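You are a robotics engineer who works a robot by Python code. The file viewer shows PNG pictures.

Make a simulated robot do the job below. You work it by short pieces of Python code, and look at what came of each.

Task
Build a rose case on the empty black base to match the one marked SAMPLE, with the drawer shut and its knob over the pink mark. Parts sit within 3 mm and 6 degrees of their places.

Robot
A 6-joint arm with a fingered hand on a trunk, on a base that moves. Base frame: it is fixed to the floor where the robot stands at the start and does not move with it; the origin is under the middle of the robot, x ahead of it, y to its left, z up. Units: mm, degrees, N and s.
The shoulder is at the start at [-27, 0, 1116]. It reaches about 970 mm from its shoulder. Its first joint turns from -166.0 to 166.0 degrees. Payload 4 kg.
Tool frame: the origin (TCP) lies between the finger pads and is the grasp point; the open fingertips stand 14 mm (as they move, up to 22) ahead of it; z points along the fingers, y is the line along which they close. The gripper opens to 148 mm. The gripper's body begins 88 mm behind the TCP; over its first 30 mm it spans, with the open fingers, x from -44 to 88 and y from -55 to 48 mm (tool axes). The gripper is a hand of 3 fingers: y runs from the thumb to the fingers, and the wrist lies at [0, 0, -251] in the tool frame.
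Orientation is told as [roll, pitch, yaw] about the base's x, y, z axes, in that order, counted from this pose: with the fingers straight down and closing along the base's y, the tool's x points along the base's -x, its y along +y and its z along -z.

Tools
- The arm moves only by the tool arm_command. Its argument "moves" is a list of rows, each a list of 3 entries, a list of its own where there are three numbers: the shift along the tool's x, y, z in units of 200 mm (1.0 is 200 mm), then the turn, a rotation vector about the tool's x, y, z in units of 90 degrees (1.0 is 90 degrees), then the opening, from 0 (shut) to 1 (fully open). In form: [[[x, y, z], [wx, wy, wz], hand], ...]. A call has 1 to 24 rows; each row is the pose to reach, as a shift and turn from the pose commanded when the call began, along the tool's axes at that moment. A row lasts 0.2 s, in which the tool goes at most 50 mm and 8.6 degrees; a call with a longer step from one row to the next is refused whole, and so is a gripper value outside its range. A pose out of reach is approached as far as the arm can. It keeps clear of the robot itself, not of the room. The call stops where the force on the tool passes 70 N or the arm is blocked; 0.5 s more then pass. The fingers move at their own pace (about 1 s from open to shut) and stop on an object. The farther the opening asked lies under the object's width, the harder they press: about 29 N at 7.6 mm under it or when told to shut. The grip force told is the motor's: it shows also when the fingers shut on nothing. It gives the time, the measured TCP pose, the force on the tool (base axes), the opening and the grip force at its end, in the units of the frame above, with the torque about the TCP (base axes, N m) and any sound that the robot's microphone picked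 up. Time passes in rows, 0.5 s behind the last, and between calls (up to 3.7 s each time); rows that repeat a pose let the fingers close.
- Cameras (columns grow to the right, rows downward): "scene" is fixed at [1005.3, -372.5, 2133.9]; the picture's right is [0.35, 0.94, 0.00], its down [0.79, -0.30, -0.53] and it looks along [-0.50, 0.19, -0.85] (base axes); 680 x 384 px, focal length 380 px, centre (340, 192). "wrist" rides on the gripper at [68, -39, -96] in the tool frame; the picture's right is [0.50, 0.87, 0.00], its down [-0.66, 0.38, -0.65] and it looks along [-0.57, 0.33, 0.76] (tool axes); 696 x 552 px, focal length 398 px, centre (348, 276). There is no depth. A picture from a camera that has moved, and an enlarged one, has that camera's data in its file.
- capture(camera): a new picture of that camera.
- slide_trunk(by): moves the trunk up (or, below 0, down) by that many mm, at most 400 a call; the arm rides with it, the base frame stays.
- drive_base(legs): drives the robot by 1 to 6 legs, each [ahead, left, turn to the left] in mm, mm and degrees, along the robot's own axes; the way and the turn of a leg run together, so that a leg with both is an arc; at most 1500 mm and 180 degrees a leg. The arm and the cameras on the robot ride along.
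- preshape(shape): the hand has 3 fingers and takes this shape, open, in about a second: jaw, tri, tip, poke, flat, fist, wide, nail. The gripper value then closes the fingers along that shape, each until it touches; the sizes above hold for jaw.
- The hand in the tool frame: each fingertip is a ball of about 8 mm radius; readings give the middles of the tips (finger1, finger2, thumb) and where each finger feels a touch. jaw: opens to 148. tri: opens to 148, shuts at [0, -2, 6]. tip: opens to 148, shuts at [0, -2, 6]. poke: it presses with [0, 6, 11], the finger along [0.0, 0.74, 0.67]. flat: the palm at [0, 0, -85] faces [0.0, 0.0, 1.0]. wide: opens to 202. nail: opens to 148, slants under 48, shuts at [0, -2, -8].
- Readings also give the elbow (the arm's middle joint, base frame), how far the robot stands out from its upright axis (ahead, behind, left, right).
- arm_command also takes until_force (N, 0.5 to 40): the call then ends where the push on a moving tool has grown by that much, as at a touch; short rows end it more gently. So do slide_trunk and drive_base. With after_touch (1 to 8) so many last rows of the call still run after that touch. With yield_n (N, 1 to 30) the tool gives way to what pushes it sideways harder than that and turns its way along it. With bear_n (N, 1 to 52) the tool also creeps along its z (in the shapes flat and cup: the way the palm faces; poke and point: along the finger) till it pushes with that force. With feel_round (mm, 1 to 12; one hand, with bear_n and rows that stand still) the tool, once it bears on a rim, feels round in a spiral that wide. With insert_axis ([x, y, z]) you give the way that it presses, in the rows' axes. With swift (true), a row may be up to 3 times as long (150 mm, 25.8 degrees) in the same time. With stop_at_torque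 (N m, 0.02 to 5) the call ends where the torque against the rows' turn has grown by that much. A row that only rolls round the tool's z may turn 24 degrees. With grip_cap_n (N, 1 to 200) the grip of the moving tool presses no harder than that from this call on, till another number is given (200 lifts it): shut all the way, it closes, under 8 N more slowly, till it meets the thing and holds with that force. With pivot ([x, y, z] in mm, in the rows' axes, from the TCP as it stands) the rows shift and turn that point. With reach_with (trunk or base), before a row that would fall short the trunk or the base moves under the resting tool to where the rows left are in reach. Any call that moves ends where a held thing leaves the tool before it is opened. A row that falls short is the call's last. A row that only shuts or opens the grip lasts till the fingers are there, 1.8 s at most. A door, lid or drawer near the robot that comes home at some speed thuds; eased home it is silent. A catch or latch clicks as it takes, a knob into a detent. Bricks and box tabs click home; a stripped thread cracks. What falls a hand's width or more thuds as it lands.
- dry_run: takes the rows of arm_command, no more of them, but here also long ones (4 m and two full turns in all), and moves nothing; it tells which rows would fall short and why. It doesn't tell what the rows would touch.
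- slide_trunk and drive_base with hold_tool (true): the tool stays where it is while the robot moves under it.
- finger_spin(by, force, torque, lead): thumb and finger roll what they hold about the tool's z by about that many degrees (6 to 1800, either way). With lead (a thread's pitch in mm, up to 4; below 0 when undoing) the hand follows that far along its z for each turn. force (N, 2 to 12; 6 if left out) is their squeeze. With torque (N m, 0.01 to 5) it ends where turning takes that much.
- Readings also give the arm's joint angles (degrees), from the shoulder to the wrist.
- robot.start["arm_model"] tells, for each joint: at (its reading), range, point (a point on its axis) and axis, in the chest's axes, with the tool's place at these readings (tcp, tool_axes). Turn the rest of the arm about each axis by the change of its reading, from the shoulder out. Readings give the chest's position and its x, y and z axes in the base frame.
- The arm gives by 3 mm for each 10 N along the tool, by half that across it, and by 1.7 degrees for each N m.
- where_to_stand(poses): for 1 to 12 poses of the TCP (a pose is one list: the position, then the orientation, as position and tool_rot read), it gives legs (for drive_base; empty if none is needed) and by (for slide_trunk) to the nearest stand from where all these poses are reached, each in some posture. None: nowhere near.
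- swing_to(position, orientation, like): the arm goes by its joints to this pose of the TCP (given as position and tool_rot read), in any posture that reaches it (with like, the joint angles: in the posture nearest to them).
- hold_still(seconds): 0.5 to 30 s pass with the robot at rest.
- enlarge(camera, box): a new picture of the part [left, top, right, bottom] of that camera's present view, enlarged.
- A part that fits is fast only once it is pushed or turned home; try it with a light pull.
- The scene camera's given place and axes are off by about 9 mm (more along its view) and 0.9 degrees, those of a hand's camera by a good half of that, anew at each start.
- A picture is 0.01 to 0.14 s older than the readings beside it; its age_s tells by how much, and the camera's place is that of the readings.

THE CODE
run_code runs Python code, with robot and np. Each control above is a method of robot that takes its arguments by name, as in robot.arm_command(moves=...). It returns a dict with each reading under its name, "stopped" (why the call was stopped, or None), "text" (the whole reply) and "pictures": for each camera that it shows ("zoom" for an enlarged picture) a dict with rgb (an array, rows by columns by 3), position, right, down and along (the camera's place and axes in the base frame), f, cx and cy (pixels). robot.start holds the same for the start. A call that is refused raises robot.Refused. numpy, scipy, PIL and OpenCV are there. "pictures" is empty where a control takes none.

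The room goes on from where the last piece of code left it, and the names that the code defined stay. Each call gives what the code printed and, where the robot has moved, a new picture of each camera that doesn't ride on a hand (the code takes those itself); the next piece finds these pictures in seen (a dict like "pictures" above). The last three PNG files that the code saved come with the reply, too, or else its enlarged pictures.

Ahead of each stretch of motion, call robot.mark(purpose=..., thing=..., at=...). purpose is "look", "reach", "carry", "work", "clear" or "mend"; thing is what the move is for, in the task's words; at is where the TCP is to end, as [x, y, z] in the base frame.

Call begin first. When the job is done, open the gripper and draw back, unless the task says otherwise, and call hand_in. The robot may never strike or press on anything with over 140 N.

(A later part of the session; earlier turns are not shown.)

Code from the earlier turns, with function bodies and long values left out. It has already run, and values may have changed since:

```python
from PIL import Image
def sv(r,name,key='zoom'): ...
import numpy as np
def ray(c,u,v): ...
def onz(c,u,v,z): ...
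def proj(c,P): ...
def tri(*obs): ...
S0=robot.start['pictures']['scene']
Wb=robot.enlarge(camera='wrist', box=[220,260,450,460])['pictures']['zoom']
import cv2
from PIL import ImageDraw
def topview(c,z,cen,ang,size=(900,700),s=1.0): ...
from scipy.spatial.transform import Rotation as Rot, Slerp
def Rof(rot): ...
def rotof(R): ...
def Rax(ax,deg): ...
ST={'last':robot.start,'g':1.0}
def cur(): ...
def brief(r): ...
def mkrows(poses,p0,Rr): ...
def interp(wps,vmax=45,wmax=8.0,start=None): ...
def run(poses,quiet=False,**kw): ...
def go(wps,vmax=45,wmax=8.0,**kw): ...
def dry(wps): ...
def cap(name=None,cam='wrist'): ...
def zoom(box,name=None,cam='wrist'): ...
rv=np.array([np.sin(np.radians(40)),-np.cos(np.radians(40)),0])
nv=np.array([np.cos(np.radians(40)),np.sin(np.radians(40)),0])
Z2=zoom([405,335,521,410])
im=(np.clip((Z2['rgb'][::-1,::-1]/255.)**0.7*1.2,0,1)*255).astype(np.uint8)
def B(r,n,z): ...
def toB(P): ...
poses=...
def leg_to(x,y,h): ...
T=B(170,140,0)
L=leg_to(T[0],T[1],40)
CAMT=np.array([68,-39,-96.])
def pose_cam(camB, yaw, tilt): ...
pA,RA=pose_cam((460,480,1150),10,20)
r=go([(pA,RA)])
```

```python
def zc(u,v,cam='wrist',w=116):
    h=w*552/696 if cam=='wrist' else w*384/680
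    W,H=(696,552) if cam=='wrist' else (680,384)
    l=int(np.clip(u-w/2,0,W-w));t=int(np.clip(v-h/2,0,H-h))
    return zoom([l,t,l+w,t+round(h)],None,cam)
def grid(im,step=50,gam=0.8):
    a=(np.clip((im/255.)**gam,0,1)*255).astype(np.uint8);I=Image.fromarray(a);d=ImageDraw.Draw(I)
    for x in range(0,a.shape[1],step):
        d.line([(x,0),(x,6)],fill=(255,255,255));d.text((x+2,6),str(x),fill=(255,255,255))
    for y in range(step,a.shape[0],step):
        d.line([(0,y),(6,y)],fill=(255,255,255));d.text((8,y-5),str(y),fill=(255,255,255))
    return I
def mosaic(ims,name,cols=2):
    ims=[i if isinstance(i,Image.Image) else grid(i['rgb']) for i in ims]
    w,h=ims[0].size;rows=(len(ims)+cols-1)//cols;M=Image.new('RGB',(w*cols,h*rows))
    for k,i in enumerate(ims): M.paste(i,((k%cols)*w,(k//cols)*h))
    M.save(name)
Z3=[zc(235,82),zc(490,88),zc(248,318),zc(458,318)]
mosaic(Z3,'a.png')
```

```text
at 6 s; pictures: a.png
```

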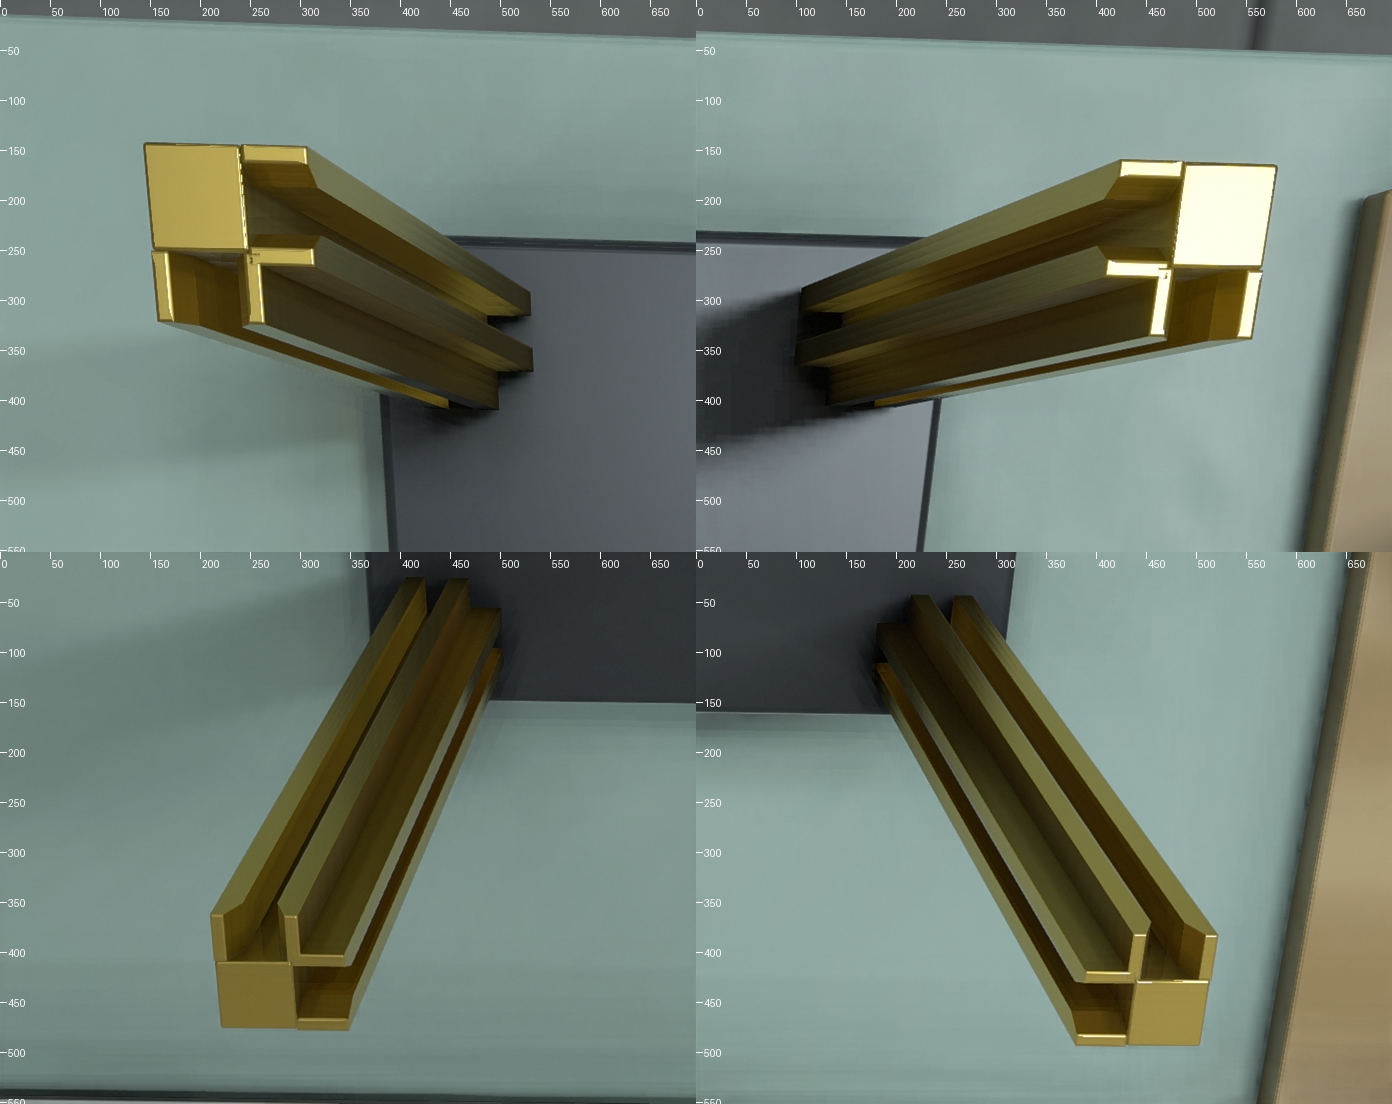

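```python
pB,RB=pose_cam((70,470,1100),10,5);print(toB(pB),rotof(RB))
robot.mark(purpose='reach',thing='black wall panel',at=[float(x) for x in pB])
r=go([(pB,RB)])
W4=cap('a.png')
```

```text
[ 70.2 539.7 997.5] [-2.5  4.3  9.9]
t 8.2 pos [459.3, 296.6, 995.1] rot [-2.8, 4.0, 9.7] F [-0.1, -0.3, 0.9] T [0.0, 0.03, 0.02] w 147.9 ff 0.1 J [-13.9, 14.5, 0.0, 109.7, -1.5, 52.7, -44.9] base [221.4, -38.6, 39.8]  
    {"joints allow a turn about the tool's z of": [210.0, -120.0]}
at 8 s; pictures: scene, a.png
```

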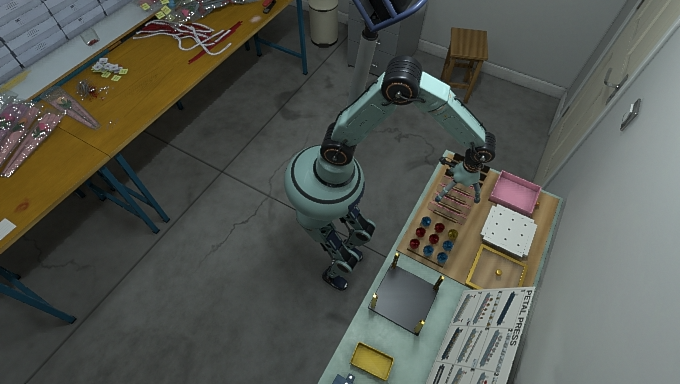

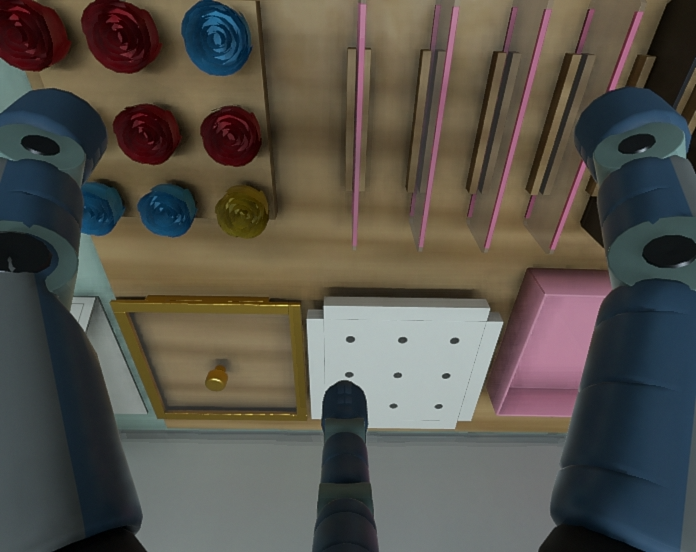

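```python
Z4d=zoom([290,270,520,452]);Z4l=zoom([100,270,330,452]);Z4w=zoom([460,250,620,430]);Z4p=zoom([330,0,680,278])
mosaic([Z4d,Z4l,Z4w,Z4p],'a.png')
Sd=zoom([470,195,550,265],None,'scene');Sd2=zoom([465,165,578,229],None,'scene')
mosaic([Sd,Sd2],'b.png')
```

```text
at 8 s; pictures: a.png, b.png
```

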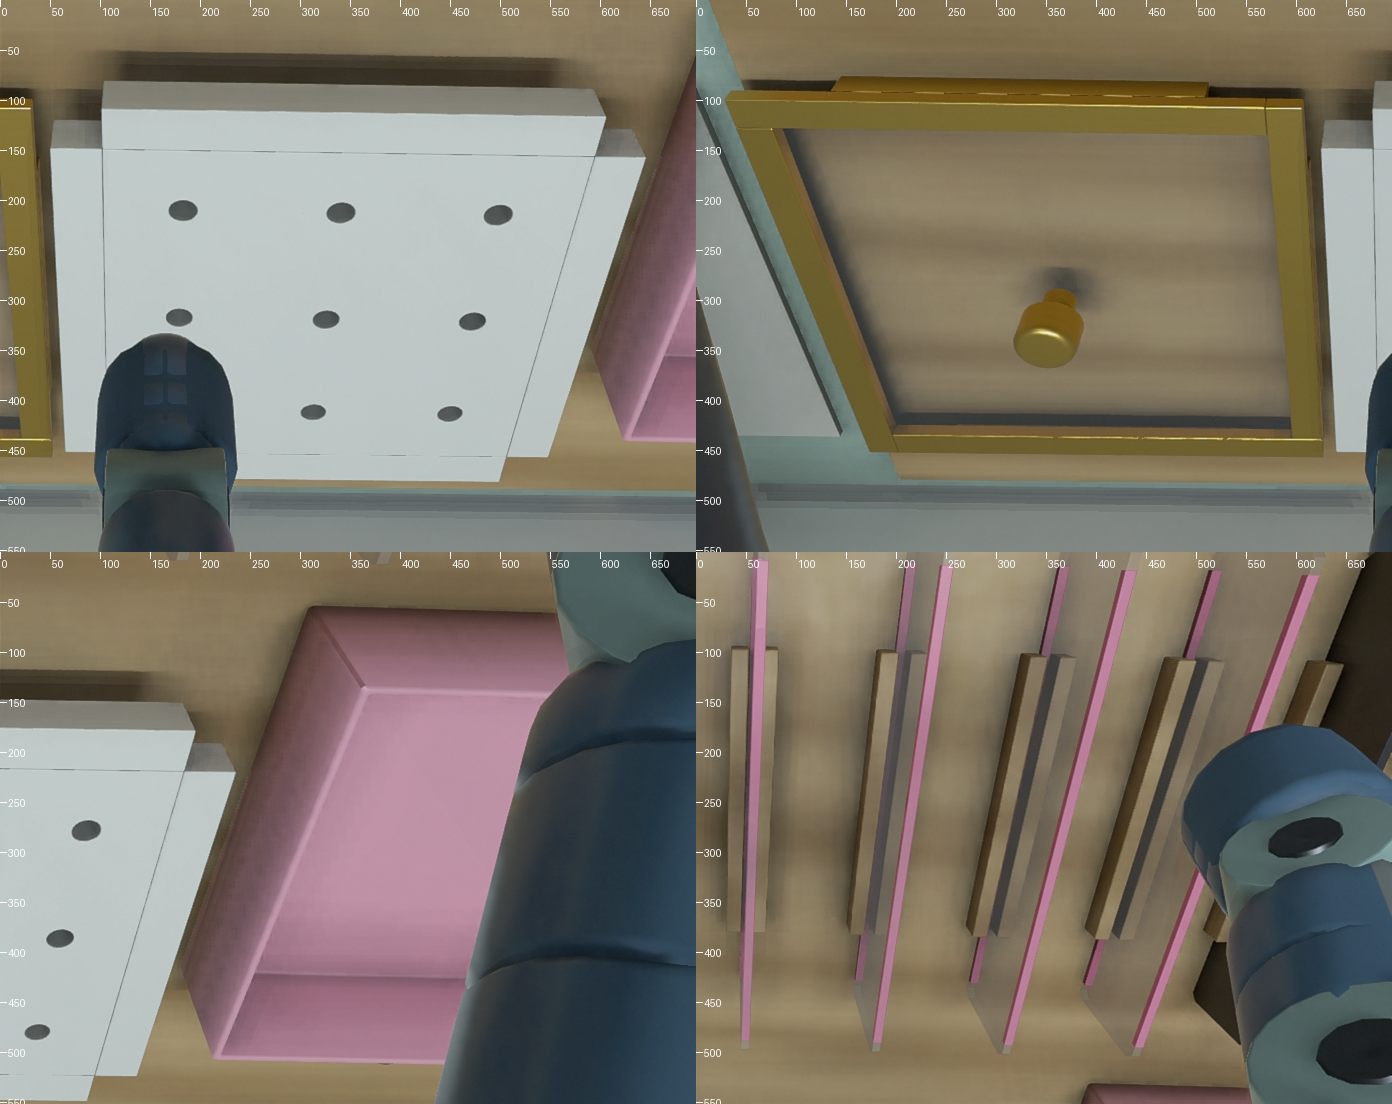

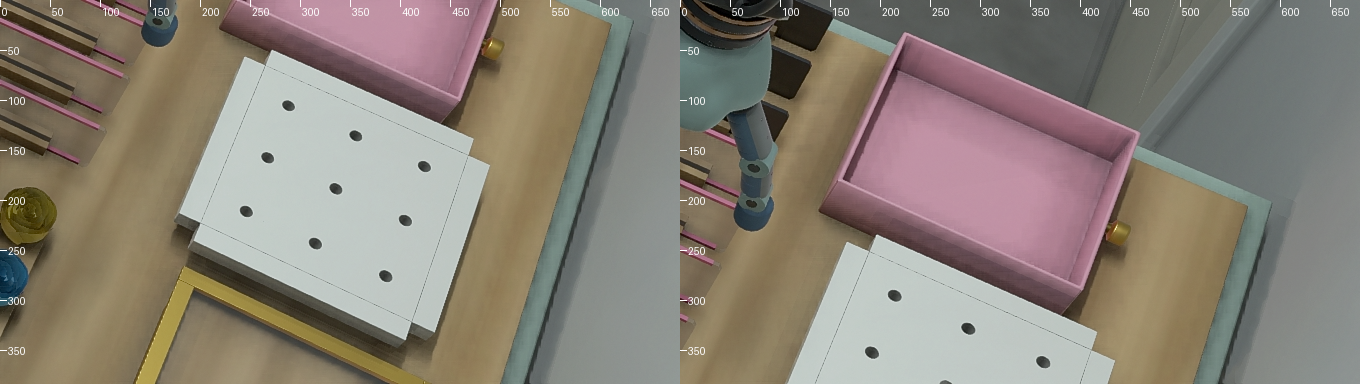

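```python
Sp=[zoom([360,245,473,309],None,'scene'),zoom([355,280,468,344],None,'scene')]
mosaic([grid(cv2.resize(s['rgb'],None,fx=2,fy=2,interpolation=cv2.INTER_CUBIC),100) for s in Sp],'a.png',1)
Image.fromarray(cv2.resize(Wb['rgb'],None,fx=2,fy=2,interpolation=cv2.INTER_CUBIC)).save('b.png')
```

```text
at 8 s; pictures: a.png, b.png
```

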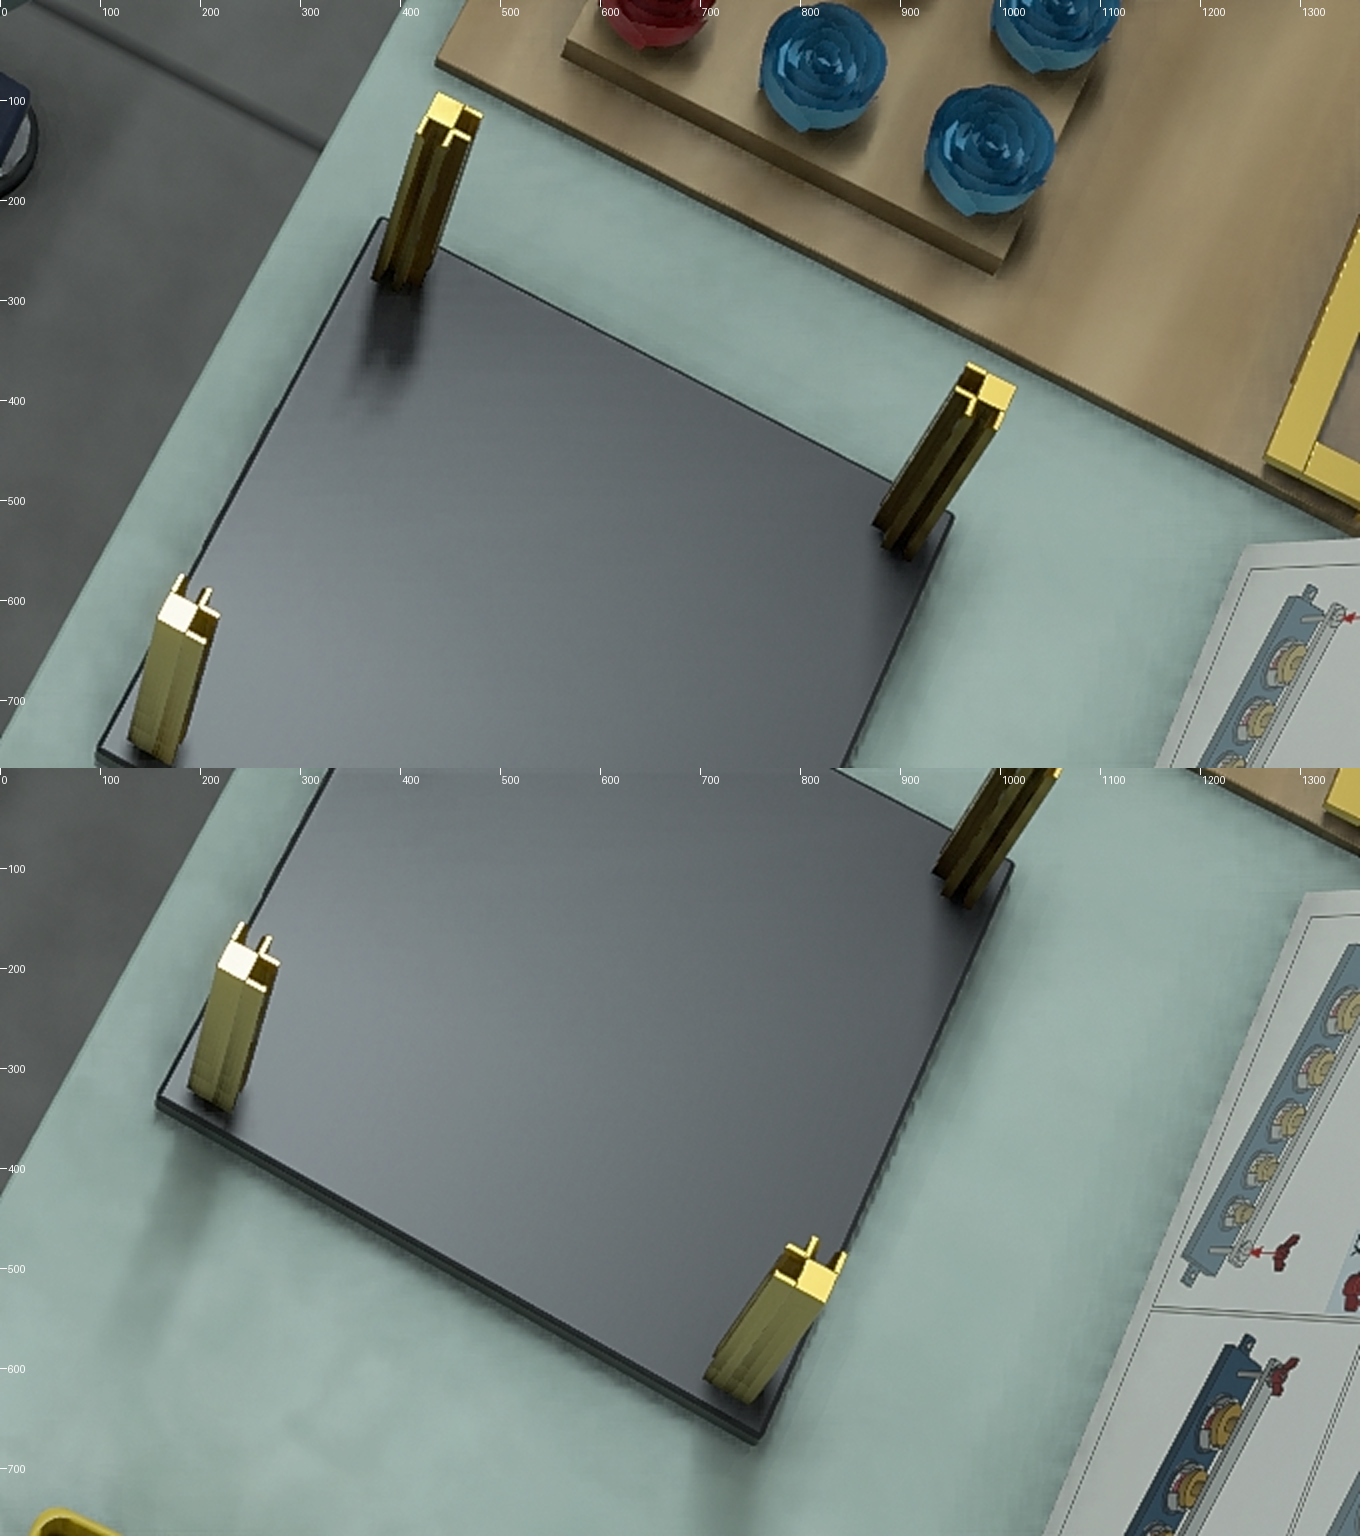

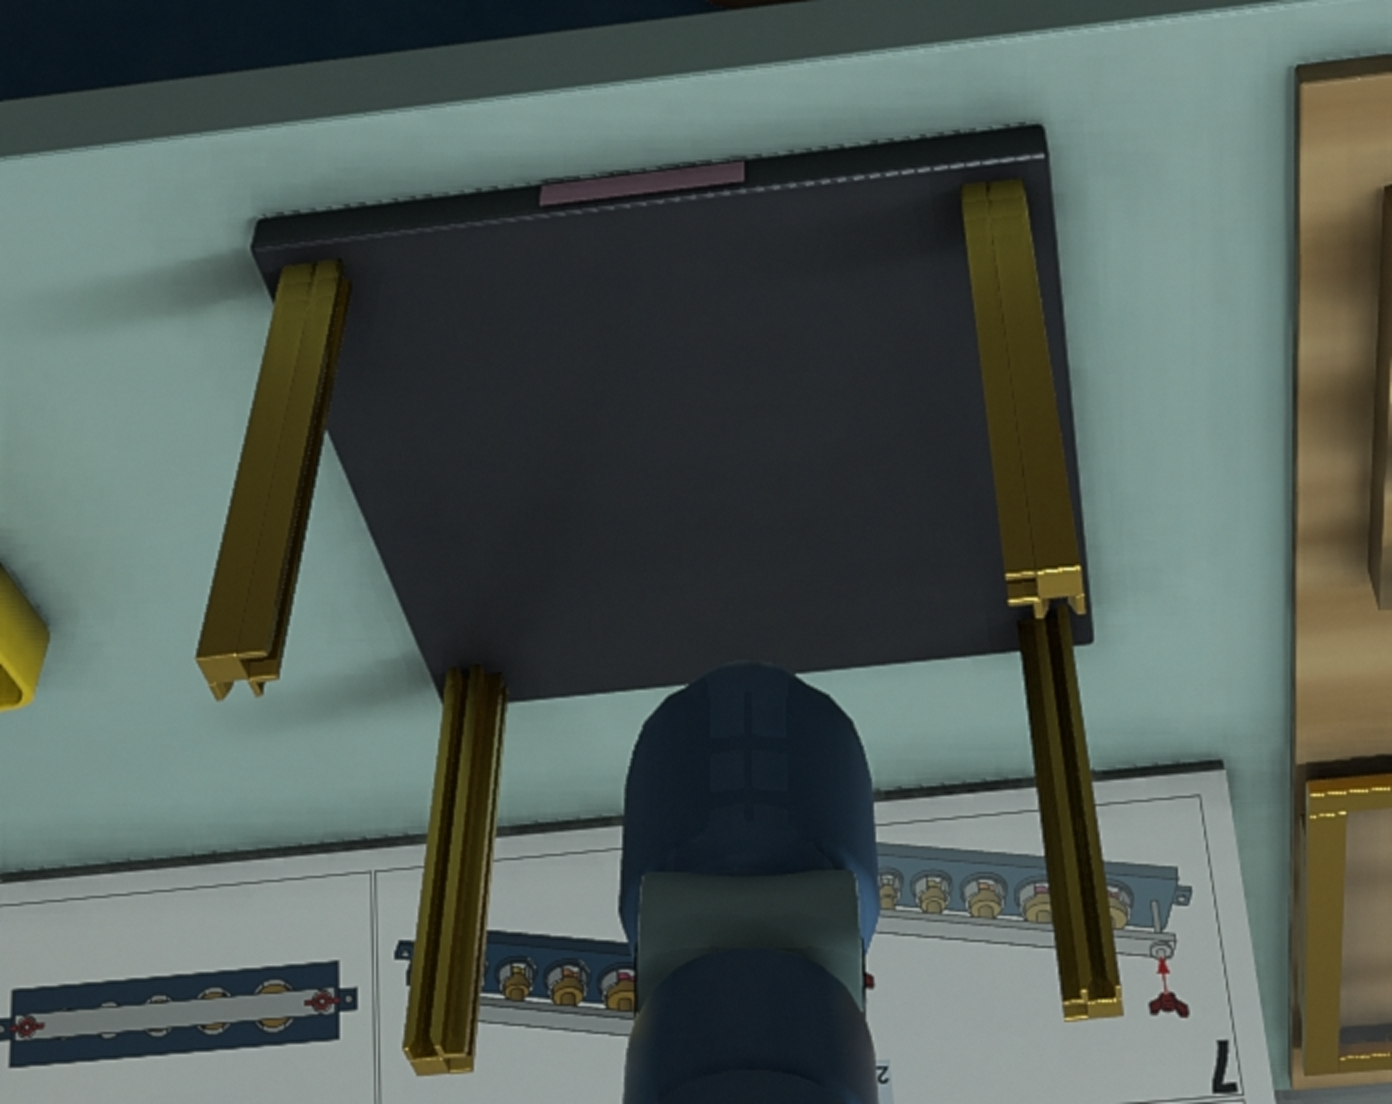

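```python
from scipy.optimize import least_squares
np.set_printoptions(precision=2,suppress=True)
def camcorr(c,x):
    # x: rotvec(deg) and shift(mm) in camera axes
    M=np.stack([c['right'],c['down'],c['along']],1).astype(float)
    U,_,Vt=np.linalg.svd(M);M=U@Vt
    M2=M@Rot.from_rotvec(np.radians(x[:3])).as_matrix()
    d=dict(c);d['position']=np.array(c['position'])+M@x[3:6];d['right'],d['down'],d['along']=M2.T;return d
PAR=dict(bx=471,by=533,ba=0,bz=908,bo=89,bc=9,pz=788,ph=95,dx=30,dy=783,da=0,dz=810,do=89,dt=74,dp=48)
def loc(cx,cy,a,x,y,z):
    a=np.radians(a);return B(cx+x*np.cos(a)-y*np.sin(a),cy+x*np.sin(a)+y*np.cos(a),z)
SG={'FR':(1,-1),'FL':(-1,-1),'BR':(1,1),'BL':(-1,1)}
def post(k,off,z='bz'): return lambda p: loc(p['bx'],p['by'],p['ba'],SG[k][0]*(p['bo']-off*p['bc']),SG[k][1]*(p['bo']-off*p['bc']),p[z])
def plate(k): return lambda p: loc(p['bx'],p['by'],p['ba'],SG[k][0]*p['ph'],SG[k][1]*p['ph'],p['pz'])
def hole(i,j): return lambda p: loc(p['dx'],p['dy'],p['da'],i*p['dp'],j*p['dp'],p['dz'])
def dcor(sx,sy,side): return lambda p: loc(p['dx'],p['dy'],p['da'],sx*(p['do'] if side else p['dt']),sy*(p['dt'] if side else p['do']),p['dz'])
OBS=[]
def ob(view,c,fn,u,v,s=0.25): OBS.append((view,c,fn,u,v,s))  # s: sigma in native px
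for k,c,o,i in [('FR',Z3[0],(144,143),(246,249)),('FL',Z3[1],(581,165),(477,265)),('BR',Z3[2],(221,475),(292,411)),('BL',Z3[3],(504,494),(441,429))]:
    ob('W3',c,post(k,0),*o);ob('W3',c,post(k,1),*i)
for k,c,uv in [('FL',Sp[0],(444,109)),('BL',Sp[0],(996,392)),('FR',Sp[0],(177,611)),('BR',Sp[1],(818,513))]: ob('S',c,post(k,.5),uv[0]/2,uv[1]/2,0.15)
for k,c,uv in [('FL',Sp[0],(381,216)),('BL',Sp[0],(955,514)),('FR',Sp[1],(155,330)),('BR',Sp[1],(763,668))]: ob('S',c,plate(k),uv[0]/2,uv[1]/2,0.4)
for k,uv in [('FR',(198,659)),('FL',(1080,567)),('BR',(414,1075)),('BL',(1123,1016))]: ob('W0',Wb,post(k,0),uv[0]/2,uv[1]/2,0.35)
for k,uv in [('FR',(252,250)),('FL',(1047,155)),('BL',(1093,642))]: ob('W0',Wb,plate(k),uv[0]/2,uv[1]/2,0.6)
for k,uv in [('FR',(283,266)),('FL',(1023,180))]: ob('W0',Wb,post(k,0,'pz'),uv[0]/2,uv[1]/2,0.6)
for ij,uv in {(1,-1):(183,210),(0,-1):(341,213),(-1,-1):(498,215),(1,0):(179,317),(0,0):(326,319),(-1,0):(472,321),(0,1):(313,412),(-1,1):(450,413)}.items(): ob('W4',Z4d,hole(*ij),uv[0]+.3,uv[1]+.3)
for a,uv in {(1,-1,0):(102,109),(-1,-1,0):(606,117),(1,-1,1):(50,148),(1,1,1):(65,451),(-1,-1,1):(646,157),(-1,1,1):(548,457),(-1,1,0):(499,481)}.items(): ob('W4',Z4d,dcor(*a),*uv,0.35)
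for ij,uv in {(-1,-1):(288,105),(0,-1):(267,157),(1,-1):(246,211),(-1,0):(355,135),(0,0):(335,188),(1,0):(315,243),(-1,1):(424,166),(0,1):(405,220),(1,1):(385,276)}.items(): ob('S',Sd,hole(*ij),uv[0]+.3,uv[1]+.3,0.15)
CAL={}
def solve(verbose=True,vs=(0.1,0.4)):
    views=sorted({o[0] for o in OBS if o[0]!='S'});keys=list(PAR)
    x0=np.r_[np.zeros(12),np.zeros(6*len(views)),[PAR[k] for k in keys]]
    def un(x): return x[:6],x[6:12],{v:x[12+6*i:18+6*i] for i,v in enumerate(views)},dict(zip(keys,x[12+6*len(views):]))
    def res(x,det=False):
        w,s,vv,p=un(x);out=[];cache={}
        for v,c,fn,u,vv_,sg in OBS:
            if id(c) not in cache: cache[id(c)]=camcorr(c,s) if v=='S' else camcorr(c,w+vv[v])
            e=(proj(cache[id(c)],fn(p))-[u,vv_])/(c['f']/(380.5 if v=='S' else 398.1));out+=list(e if det else e/sg)
        if det: return np.array(out).reshape(-1,2)
        out+=list(w/[.5,.5,.5,4,4,5])+list(s/[.9,.9,.9,8,8,15])
        for v in views:
            k=3 if v in('W0','W1') else 1
            out+=list(vv[v]/np.array([vs[0]]*3+[vs[1]]*3)/k)
        out+=list((x[-len(keys):]-x0[-len(keys):])/100)
        return np.array(out)
    s=least_squares(res,x0);w,sc,vv,p=un(s.x);sd=np.sqrt(np.diag(np.linalg.inv(s.jac.T@s.jac)))
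    PAR.update(p);CAL.update(w=w,s=sc,v=vv)
    if verbose:
        print('cost',s.cost,'n',len(OBS));print('wrist',w,'+-',sd[:6]);print('scene',sc,'+-',sd[6:12])
        for v in views: print(v,vv[v])
        print({k:(round(p[k],2),round(d,2)) for k,d in zip(keys,sd[-len(keys):])})
        e=res(s.x,True)
        for v in ['S']+views: print(v,'rms px',np.sqrt(np.mean(e[[o[0]==v for o in OBS]]**2)).round(2),end='; ')
solve()
def WC(c,v=None): return camcorr(c,CAL['w']+(CAL['v'][v] if v else 0))
def SC(c): return camcorr(c,CAL['s'])
```

```text
cost 12.188431050773827 n 49
wrist [ 0.94  0.45  0.44  1.16  0.4  -0.29] +- [0.09 0.14 0.18 3.69 3.14 3.26]
scene [  1.07   0.91   0.73  -5.29   0.26 -11.82] +- [0.2  0.2  0.19 4.64 5.16 6.82]
W0 [-0.03  0.09  0.   -0.2  -0.06  0.22]
W3 [ 0.05  0.02  0.03  0.05  0.06 -0.01]
W4 [-0.01 -0.01 -0.01 -0.02 -0.05 -0.02]
{'bx': (np.float64(448.68), np.float64(3.7)), 'by': (np.float64(536.56), np.float64(3.11)), 'ba': (np.float64(-1.45), np.float64(0.19)), 'bz': (np.float64(905.28), np.float64(3.14)), 'bo': (np.float64(90.4), np.float64(0.35)), 'bc': (np.float64(8.52), np.float64(0.08)), 'pz': (np.float64(790.65), np.float64(3.17)), 'ph': (np.float64(96.76), np.float64(0.46)), 'dx': (np.float64(15.66), np.float64(3.85)), 'dy': (np.float64(791.73), np.float64(3.41)), 'da': (np.float64(-1.69), np.float64(0.22)), 'dz': (np.float64(821.96), np.float64(3.38)), 'do': (np.float64(90.57), np.float64(0.43)), 'dt': (np.float64(74.83), np.float64(0.37)), 'dp': (np.float64(49.79), np.float64(0.21))}
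S rms px 0.07; W0 rms px 0.25; W3 rms px 0.12; W4 rms px 0.09;
at 8 s; pictures: none, as the robot has not moved
```

```python
def T2(name,*o):
    X,e=tri(*o);print(name,toB(X),e);return X
w4=WC(W4,'W4');z4d=WC(Z4d,'W4');z4w=WC(Z4w,'W4');z4p=WC(Z4p,'W4');z4l=WC(Z4l,'W4');sd2=SC(Sd2);sd=SC(Sd)
A=T2('drawer top near right',(z4w,364,136),(sd2,158,180))
Bq=T2('drawer top far right',(z4w,214,506),(sd2,403,289))
C=T2('drawer bottom near right',(z4w,312,55),(sd2,139,210))
for uv in [(225,33),(459,133)]: print('drawer top left',toB(onz(sd2,*uv,A[2])))
# deck thickness
top=dcor(1,-1,0)(PAR)
for t in [12,13,14,15,16]: print(t,proj(z4d,top-[0,0,t]),proj(z4d,dcor(-1,-1,0)(PAR)-[0,0,t]))
Sk=zoom([410,145,500,215],None,'scene');Sk2=zoom([405,180,495,250],None,'scene')
mosaic([grid(cv2.resize(s['rgb'],None,fx=2,fy=2,interpolation=cv2.INTER_CUBIC),100) for s in [Sk,Sk2]],'a.png',1)
Zq=zoom([520,380,620,480]) 
```

```text
drawer top near right [-103.2   683.65  827.39] [0.1, 0.1]
drawer top far right [-96.46 851.91 827.16] [0.3, 0.3]
drawer bottom near right [-103.94  683.68  786.98] [0.1, 0.1]
drawer top left [-249.19  690.36  827.39]
drawer top left [-242.04  857.23  827.39]
12 [103.77  83.63] [594.83  91.45]
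13 [103.92  81.59] [593.89  89.41]
14 [104.07  79.57] [592.95  87.37]
15 [104.22  77.55] [592.02  85.35]
16 [104.38  75.54] [591.09  83.33]
at 8 s; pictures: a.png
```

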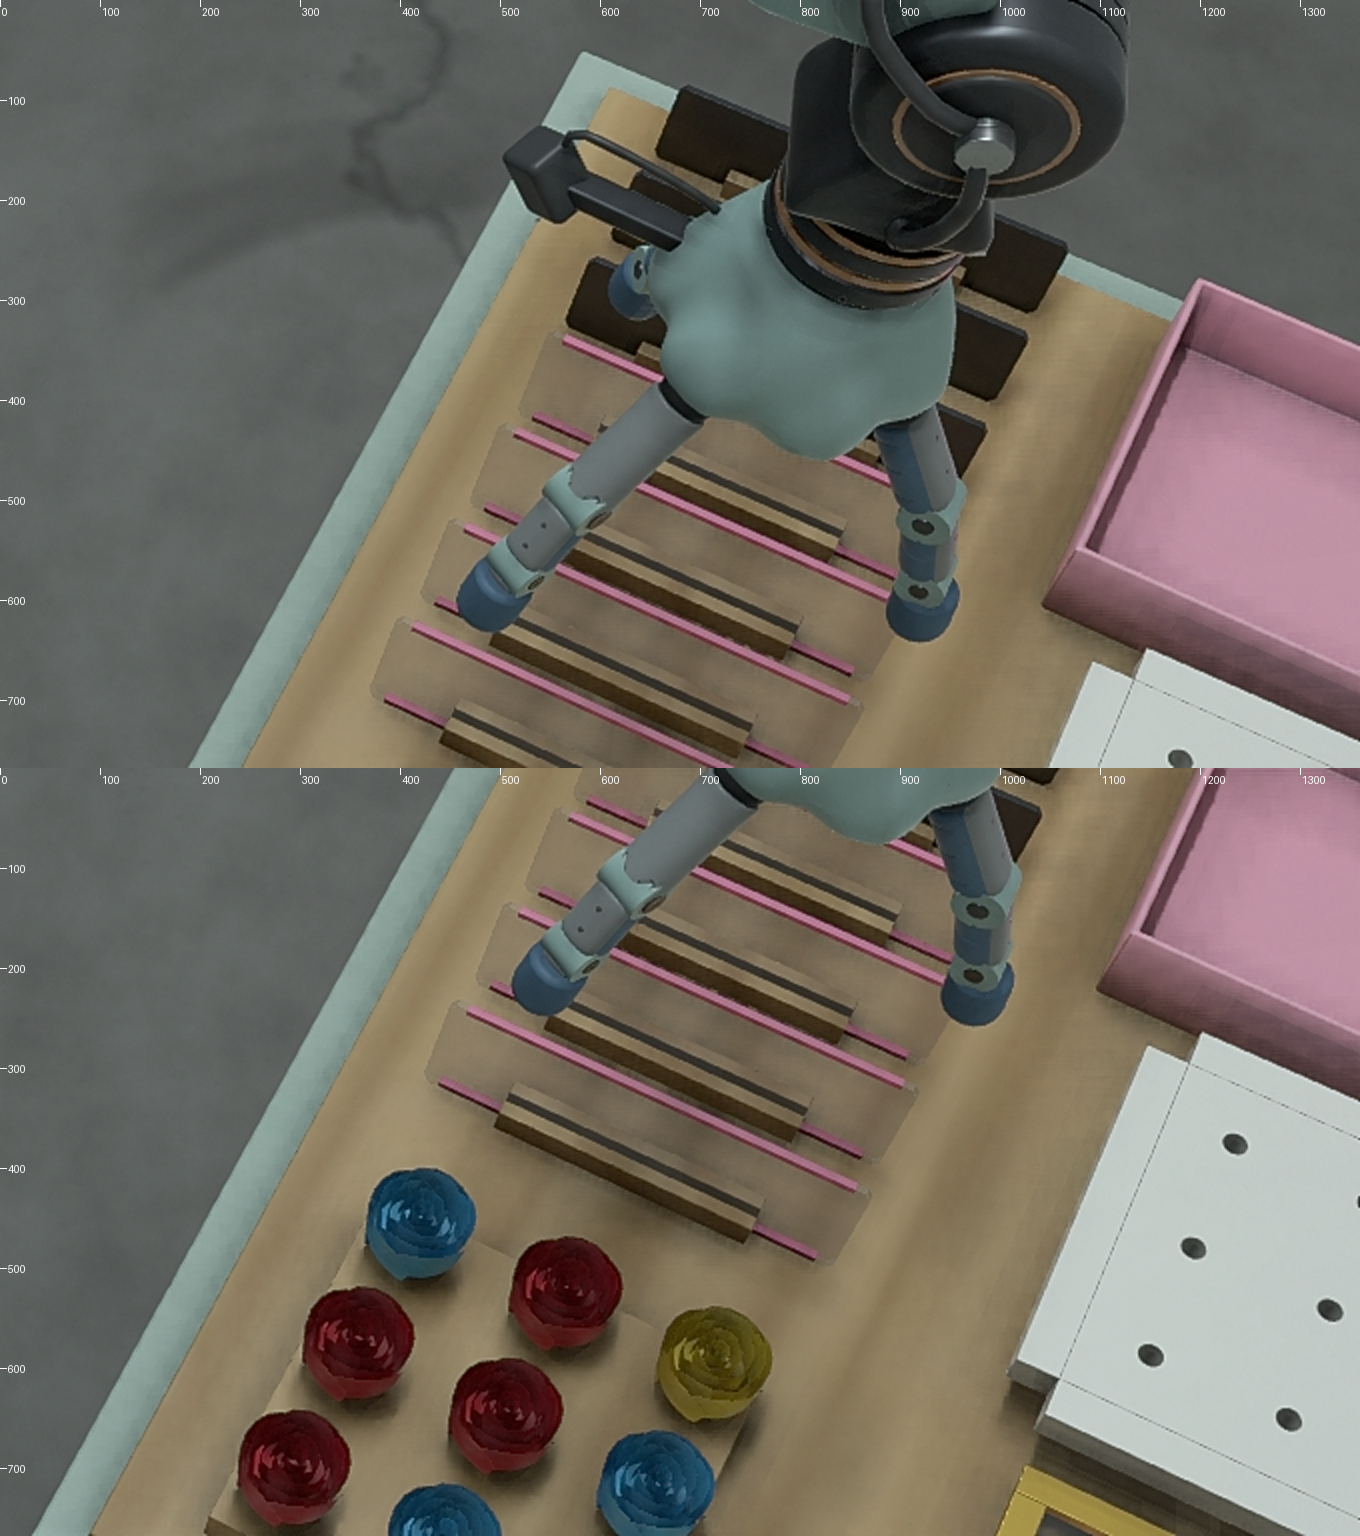

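```python
Rd=Rof([0,0,-50-2.4])
dry([(B(-173,772,930),Rd),(B(-173,772,818),Rd),(B(-173,772,990),Rd),(B(140,650,1000),Rof([0,0,-140])),(B(449,532,990),Rof([0,0,-231.5])),(B(449,532,822),Rof([0,0,-231.5]))])
print(ST['last']['chest position'],toB(np.array(ST['last']['chest position'])),ST['last']['stands out'])
```

```text
would fall short: row 1, 2, 3, 4, 5, 6 (row 1: the arm is stretched; short by 21.0 mm and 4.0 degrees; another posture of the arm reaches the last pose; with reach_with the robot looks for a place from which the rows are in reach)
fingertips at the last pose, as now bent (base frame): [[708.0, -84.0, 816.0], [619.0, 27.0, 816.0], [760.0, 48.0, 816.0]]
[176.1, -75.3, 1120.3] [ 170.88   86.5  1120.3 ] [490.0, 284.0, 331.0, 260.0]
at 8 s; pictures: scene
```

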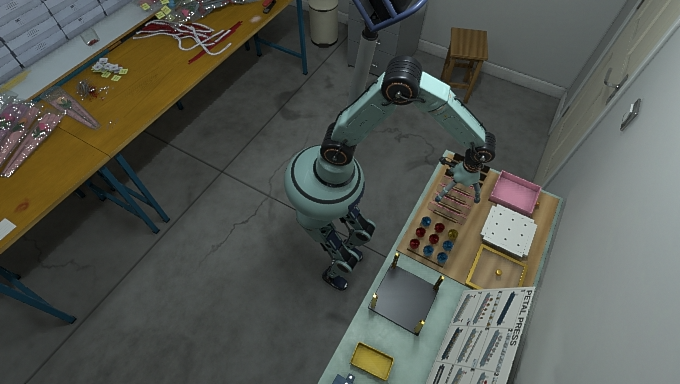

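```python
AM=robot.start['arm_model']
def fk(q):
    T=np.eye(4);pts=[]
    for i in range(7):
        ax=np.array(AM['axis'][i]);p=np.array(AM['point'][i])
        pts.append((T@np.r_[p,1])[:3])
        if np.linalg.norm(ax)<.5: continue
        R=Rax(ax,q[i]-AM['at'][i]);M=np.eye(4);M[:3,:3]=R;M[:3,3]=p-R@p;T=T@M
    return (T@np.r_[AM['tcp'],1])[:3],T[:3,:3]@np.array(AM['tool_axes']).T,pts
CH0=np.array(robot.start['chest axes']).T
def chest(stand,dz=0):
    r_,n_,h=stand;Rz=Rax([0,0,1],h);return B(r_,n_,0)+Rz@np.array([-56.4,2,1120.3+dz]),Rz@CH0
def ik(p,R,ch,q0):
    idx=[0,1,3,4,5,6];lo=np.array(AM['range'])[idx,0];hi=np.array(AM['range'])[idx,1]
    def f(x):
        q=np.zeros(7);q[idx]=x;pp,RR,_=fk(q)
        return np.r_[ch[0]+ch[1]@pp-p,np.degrees(Rot.from_matrix((ch[1]@RR).T@R).as_rotvec())*5]
    s=least_squares(f,np.clip(np.array(q0,float)[idx],lo+.01,hi-.01),bounds=(lo,hi));q=np.zeros(7);q[idx]=s.x
    return q,np.linalg.norm(s.fun)
def check(stand,wps,q0=None,dz=0,start=None):
    ch=chest(stand,dz);q=ST['last']['joint angles'] if q0 is None else q0
    prev=start
    for w in wps:
        mx=0
        if prev is not None:
            for p,R,g in interp([w],60,15,start=(prev[0],prev[1],1)): q,e=ik(p,R,ch,q);mx=max(mx,e)
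        else: q,mx=ik(w[0],w[1],ch,q)
        prev=w;print(toB(np.array(w[0])).round(0),np.round(q,0),'err',round(mx,1))
    return q
print(ik(*cur(),chest((171.6,144.4,39.8)),ST['last']['joint angles']),ST['last']['joint angles'])
q=check((50,170,40),[(B(-173,772,930),Rd),(B(-173,772,818),Rd),(B(-173,772,990),Rd),(B(140,650,1000),Rof([0,0,-140])),(B(449,532,990),Rof([0,0,-231.5])),(B(449,532,822),Rof([0,0,-231.5])),(B(449,532,990),Rof([0,0,-231.5])),(B(-215,555,900),Rof([0,0,-141.5])),(B(535,537,960),Rof([0,0,-141.5])),(B(449,622,960),Rof([0,0,-51.5]))])
```

```text
(array([-13.91,  14.25,   0.  , 110.05,  -1.49,  52.68, -45.19]), np.float64(2.989792955799724e-12)) [-13.9, 14.5, 0.0, 109.7, -1.5, 52.7, -44.9]
[-173.  772.  930.] [-20.  50.   0.  57.  -3.  66.  23.] err 0.0
[-173.  772.  818.] [-19.  59.   0.  57.  -3.  56.  23.] err 0.0
[-173.  772.  990.] [-20.  46.   0.  53.  -3.  73.  23.] err 0.0
[ 140.  650. 1000.] [11. 21.  0. 98.  2. 54. 78.] err 0.0
[449. 532. 990.] [ 48.  30.   0.  88.   7.  57. 130.] err 0.0
[449. 532. 822.] [ 46.  46.   0.  91.   9.  38. 129.] err 0.0
[449. 532. 990.] [ 48.  30.   0.  88.   7.  57. 130.] err 0.0
[-215.  555.  900.] [-33.  28.   0. 107.  -7.  38. 130.] err 0.0
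[535. 537. 960.] [52. 43.  0. 70.  7. 62. 36.] err 0.0
[449. 622. 960.] [ 41.  41.   0.  71.   6.  62. -42.] err 0.0
at 8 s; pictures: none, as the robot has not moved
```

```python
def mark(purpose,thing,at): robot.mark(purpose=purpose,thing=thing,at=[round(float(x),1) for x in at])
def drive(r_,n_,h,**kw):
    T=B(r_,n_,0);r=robot.drive_base(legs=[leg_to(T[0],T[1],h)],**kw);ST['last']=r;brief(r)
    x,y,hh=r['robot x, y, heading'];ST['stand']=(*toB(np.array([x,y,0]))[:2],hh);print('stand',ST['stand'],r['stands out']);return r
pD=B(-173,772,905)
mark('reach','drawer',pD)
drive(50,170,40)
r=robot.preshape(shape='wide');ST['last']=r;ST['g']=1.0;print(r['fingertips'],r['grip_width'])
r=go([(pD,Rd,0.9)]);print(r['fingertips'],toB(cur()[0]))
W5=cap('a.png')
```

```text
t 13.1 pos [417.0, 371.2, 995.9] rot [-2.5, 4.0, 9.8] F [-0.4, 0.8, -0.2] T [0.04, 0.0, -0.01] w 147.9 ff 0.0 J [-13.7, 14.4, 0.0, 109.9, -1.2, 52.6, -45.3] base [179.5, 35.2, 40.5] STOP stopped in leg 1: the robot was blocked (the scanner: something stands in the base's way); the commanded pose is now the measured one
    {'stops so far': 1, 'stopped in leg 1': "the robot was blocked (the scanner: something stands in the base's way); the commanded pose is now the measured one"}
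stand (np.float64(88.41561154094576), np.float64(160.13110140082273), 40.5) [490.0, 284.0, 331.0, 260.0]
[[95.4, 53.9, -11.5], [-95.1, 54.1, -11.0], [0.3, -109.1, -13.1]] 202.0
t 16.1 pos [480.1, 628.1, 904.2] rot [-0.4, -0.4, -52.2] F [-0.4, 1.1, -0.6] T [-0.01, 0.01, 0.0] w 180.7 ff 0.1 J [-22.5, 57.7, 0.0, 45.1, -3.5, 70.2, 25.9] base [179.5, 35.3, 40.5]  
    {"joints allow a turn about the tool's z of": [140.0, -190.0], 'stops so far': 1}
[[86.3, 49.0, -5.2], [-85.6, 48.9, -4.3], [0.3, -99.3, -5.3]] [-172.55  771.51  904.2 ]
at 16 s; pictures: scene, a.png
```

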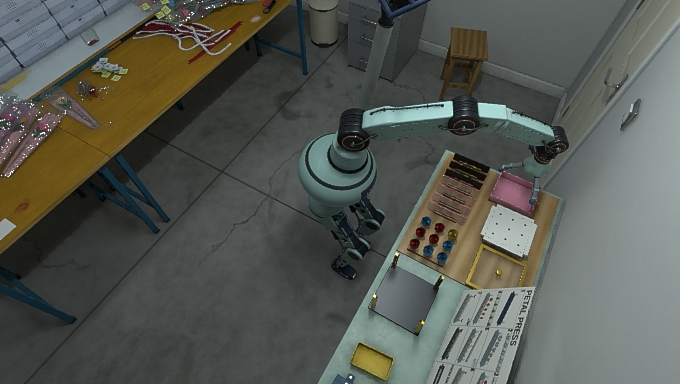

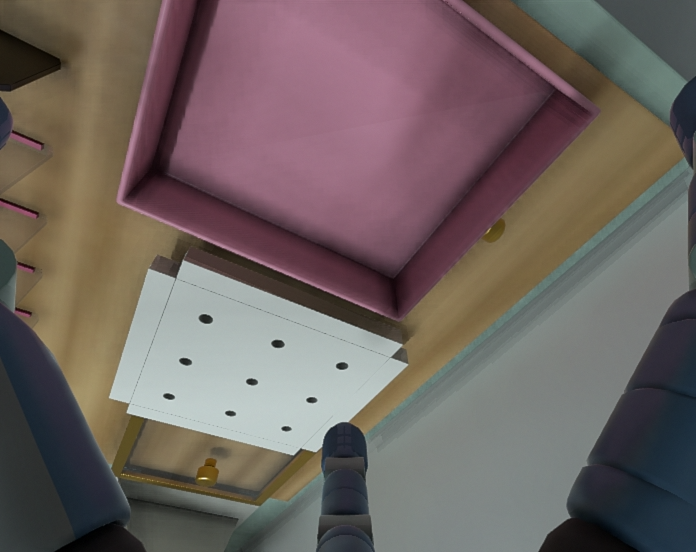

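```python
Z5a=zoom([100,235,290,386]);Z5b=zoom([230,300,420,451]);Z5c=zc(135,190);Z5d=zc(570,110);Z5e=zc(400,300)
def blob(c,u,v,rad=25):
    g=c['rgb'].astype(float).mean(2);u=int(u);v=int(v);s=g[max(0,v-rad):v+rad,max(0,u-rad):u+rad]
    bg=np.percentile(s,80);m=(s<bg-0.3*(bg-s.min()))
    from scipy import ndimage as ni
    m=ni.binary_fill_holes(m);l,n=ni.label(m);k=np.argmax([(l==i+1).sum() for i in range(n)])+1;yy,xx=np.nonzero(l==k)
    return xx.mean()+max(0,u-rad)+.5,yy.mean()+max(0,v-rad)+.5
for c in (Z5a,Z5b):
    for i in (-1,0,1):
        for j in (-1,0,1):
            uv=proj(WC(c),hole(i,j)(PAR))
            if 35<uv[0]<660 and 35<uv[1]<517:
                b=blob(c,*uv,36);print((i,j),uv,np.array(b));ob('W5',c,hole(i,j),*b,0.2)
mosaic([Z5a,Z5b,Z5c,Z5d,Z5e],'a.png')
```

```text
(-1, -1) [381.82 312.9 ] [387.61 307.15]
(-1, 0) [644.59 403.1 ] [651.27 398.17]
(0, -1) [308.38 467.5 ] [313.87 462.8 ]
(-1, 0) [169.39 165.5 ] [176.01 160.65]
(-1, 1) [403.37 245.82] [410.69 241.53]
(0, 0) [ 75.39 303.59] [ 81.31 299.64]
(0, 1) [293.4  369.92] [299.87 366.48]
(1, 1) [201.28 473.89] [206.98 471.  ]
at 16 s; pictures: a.png
```

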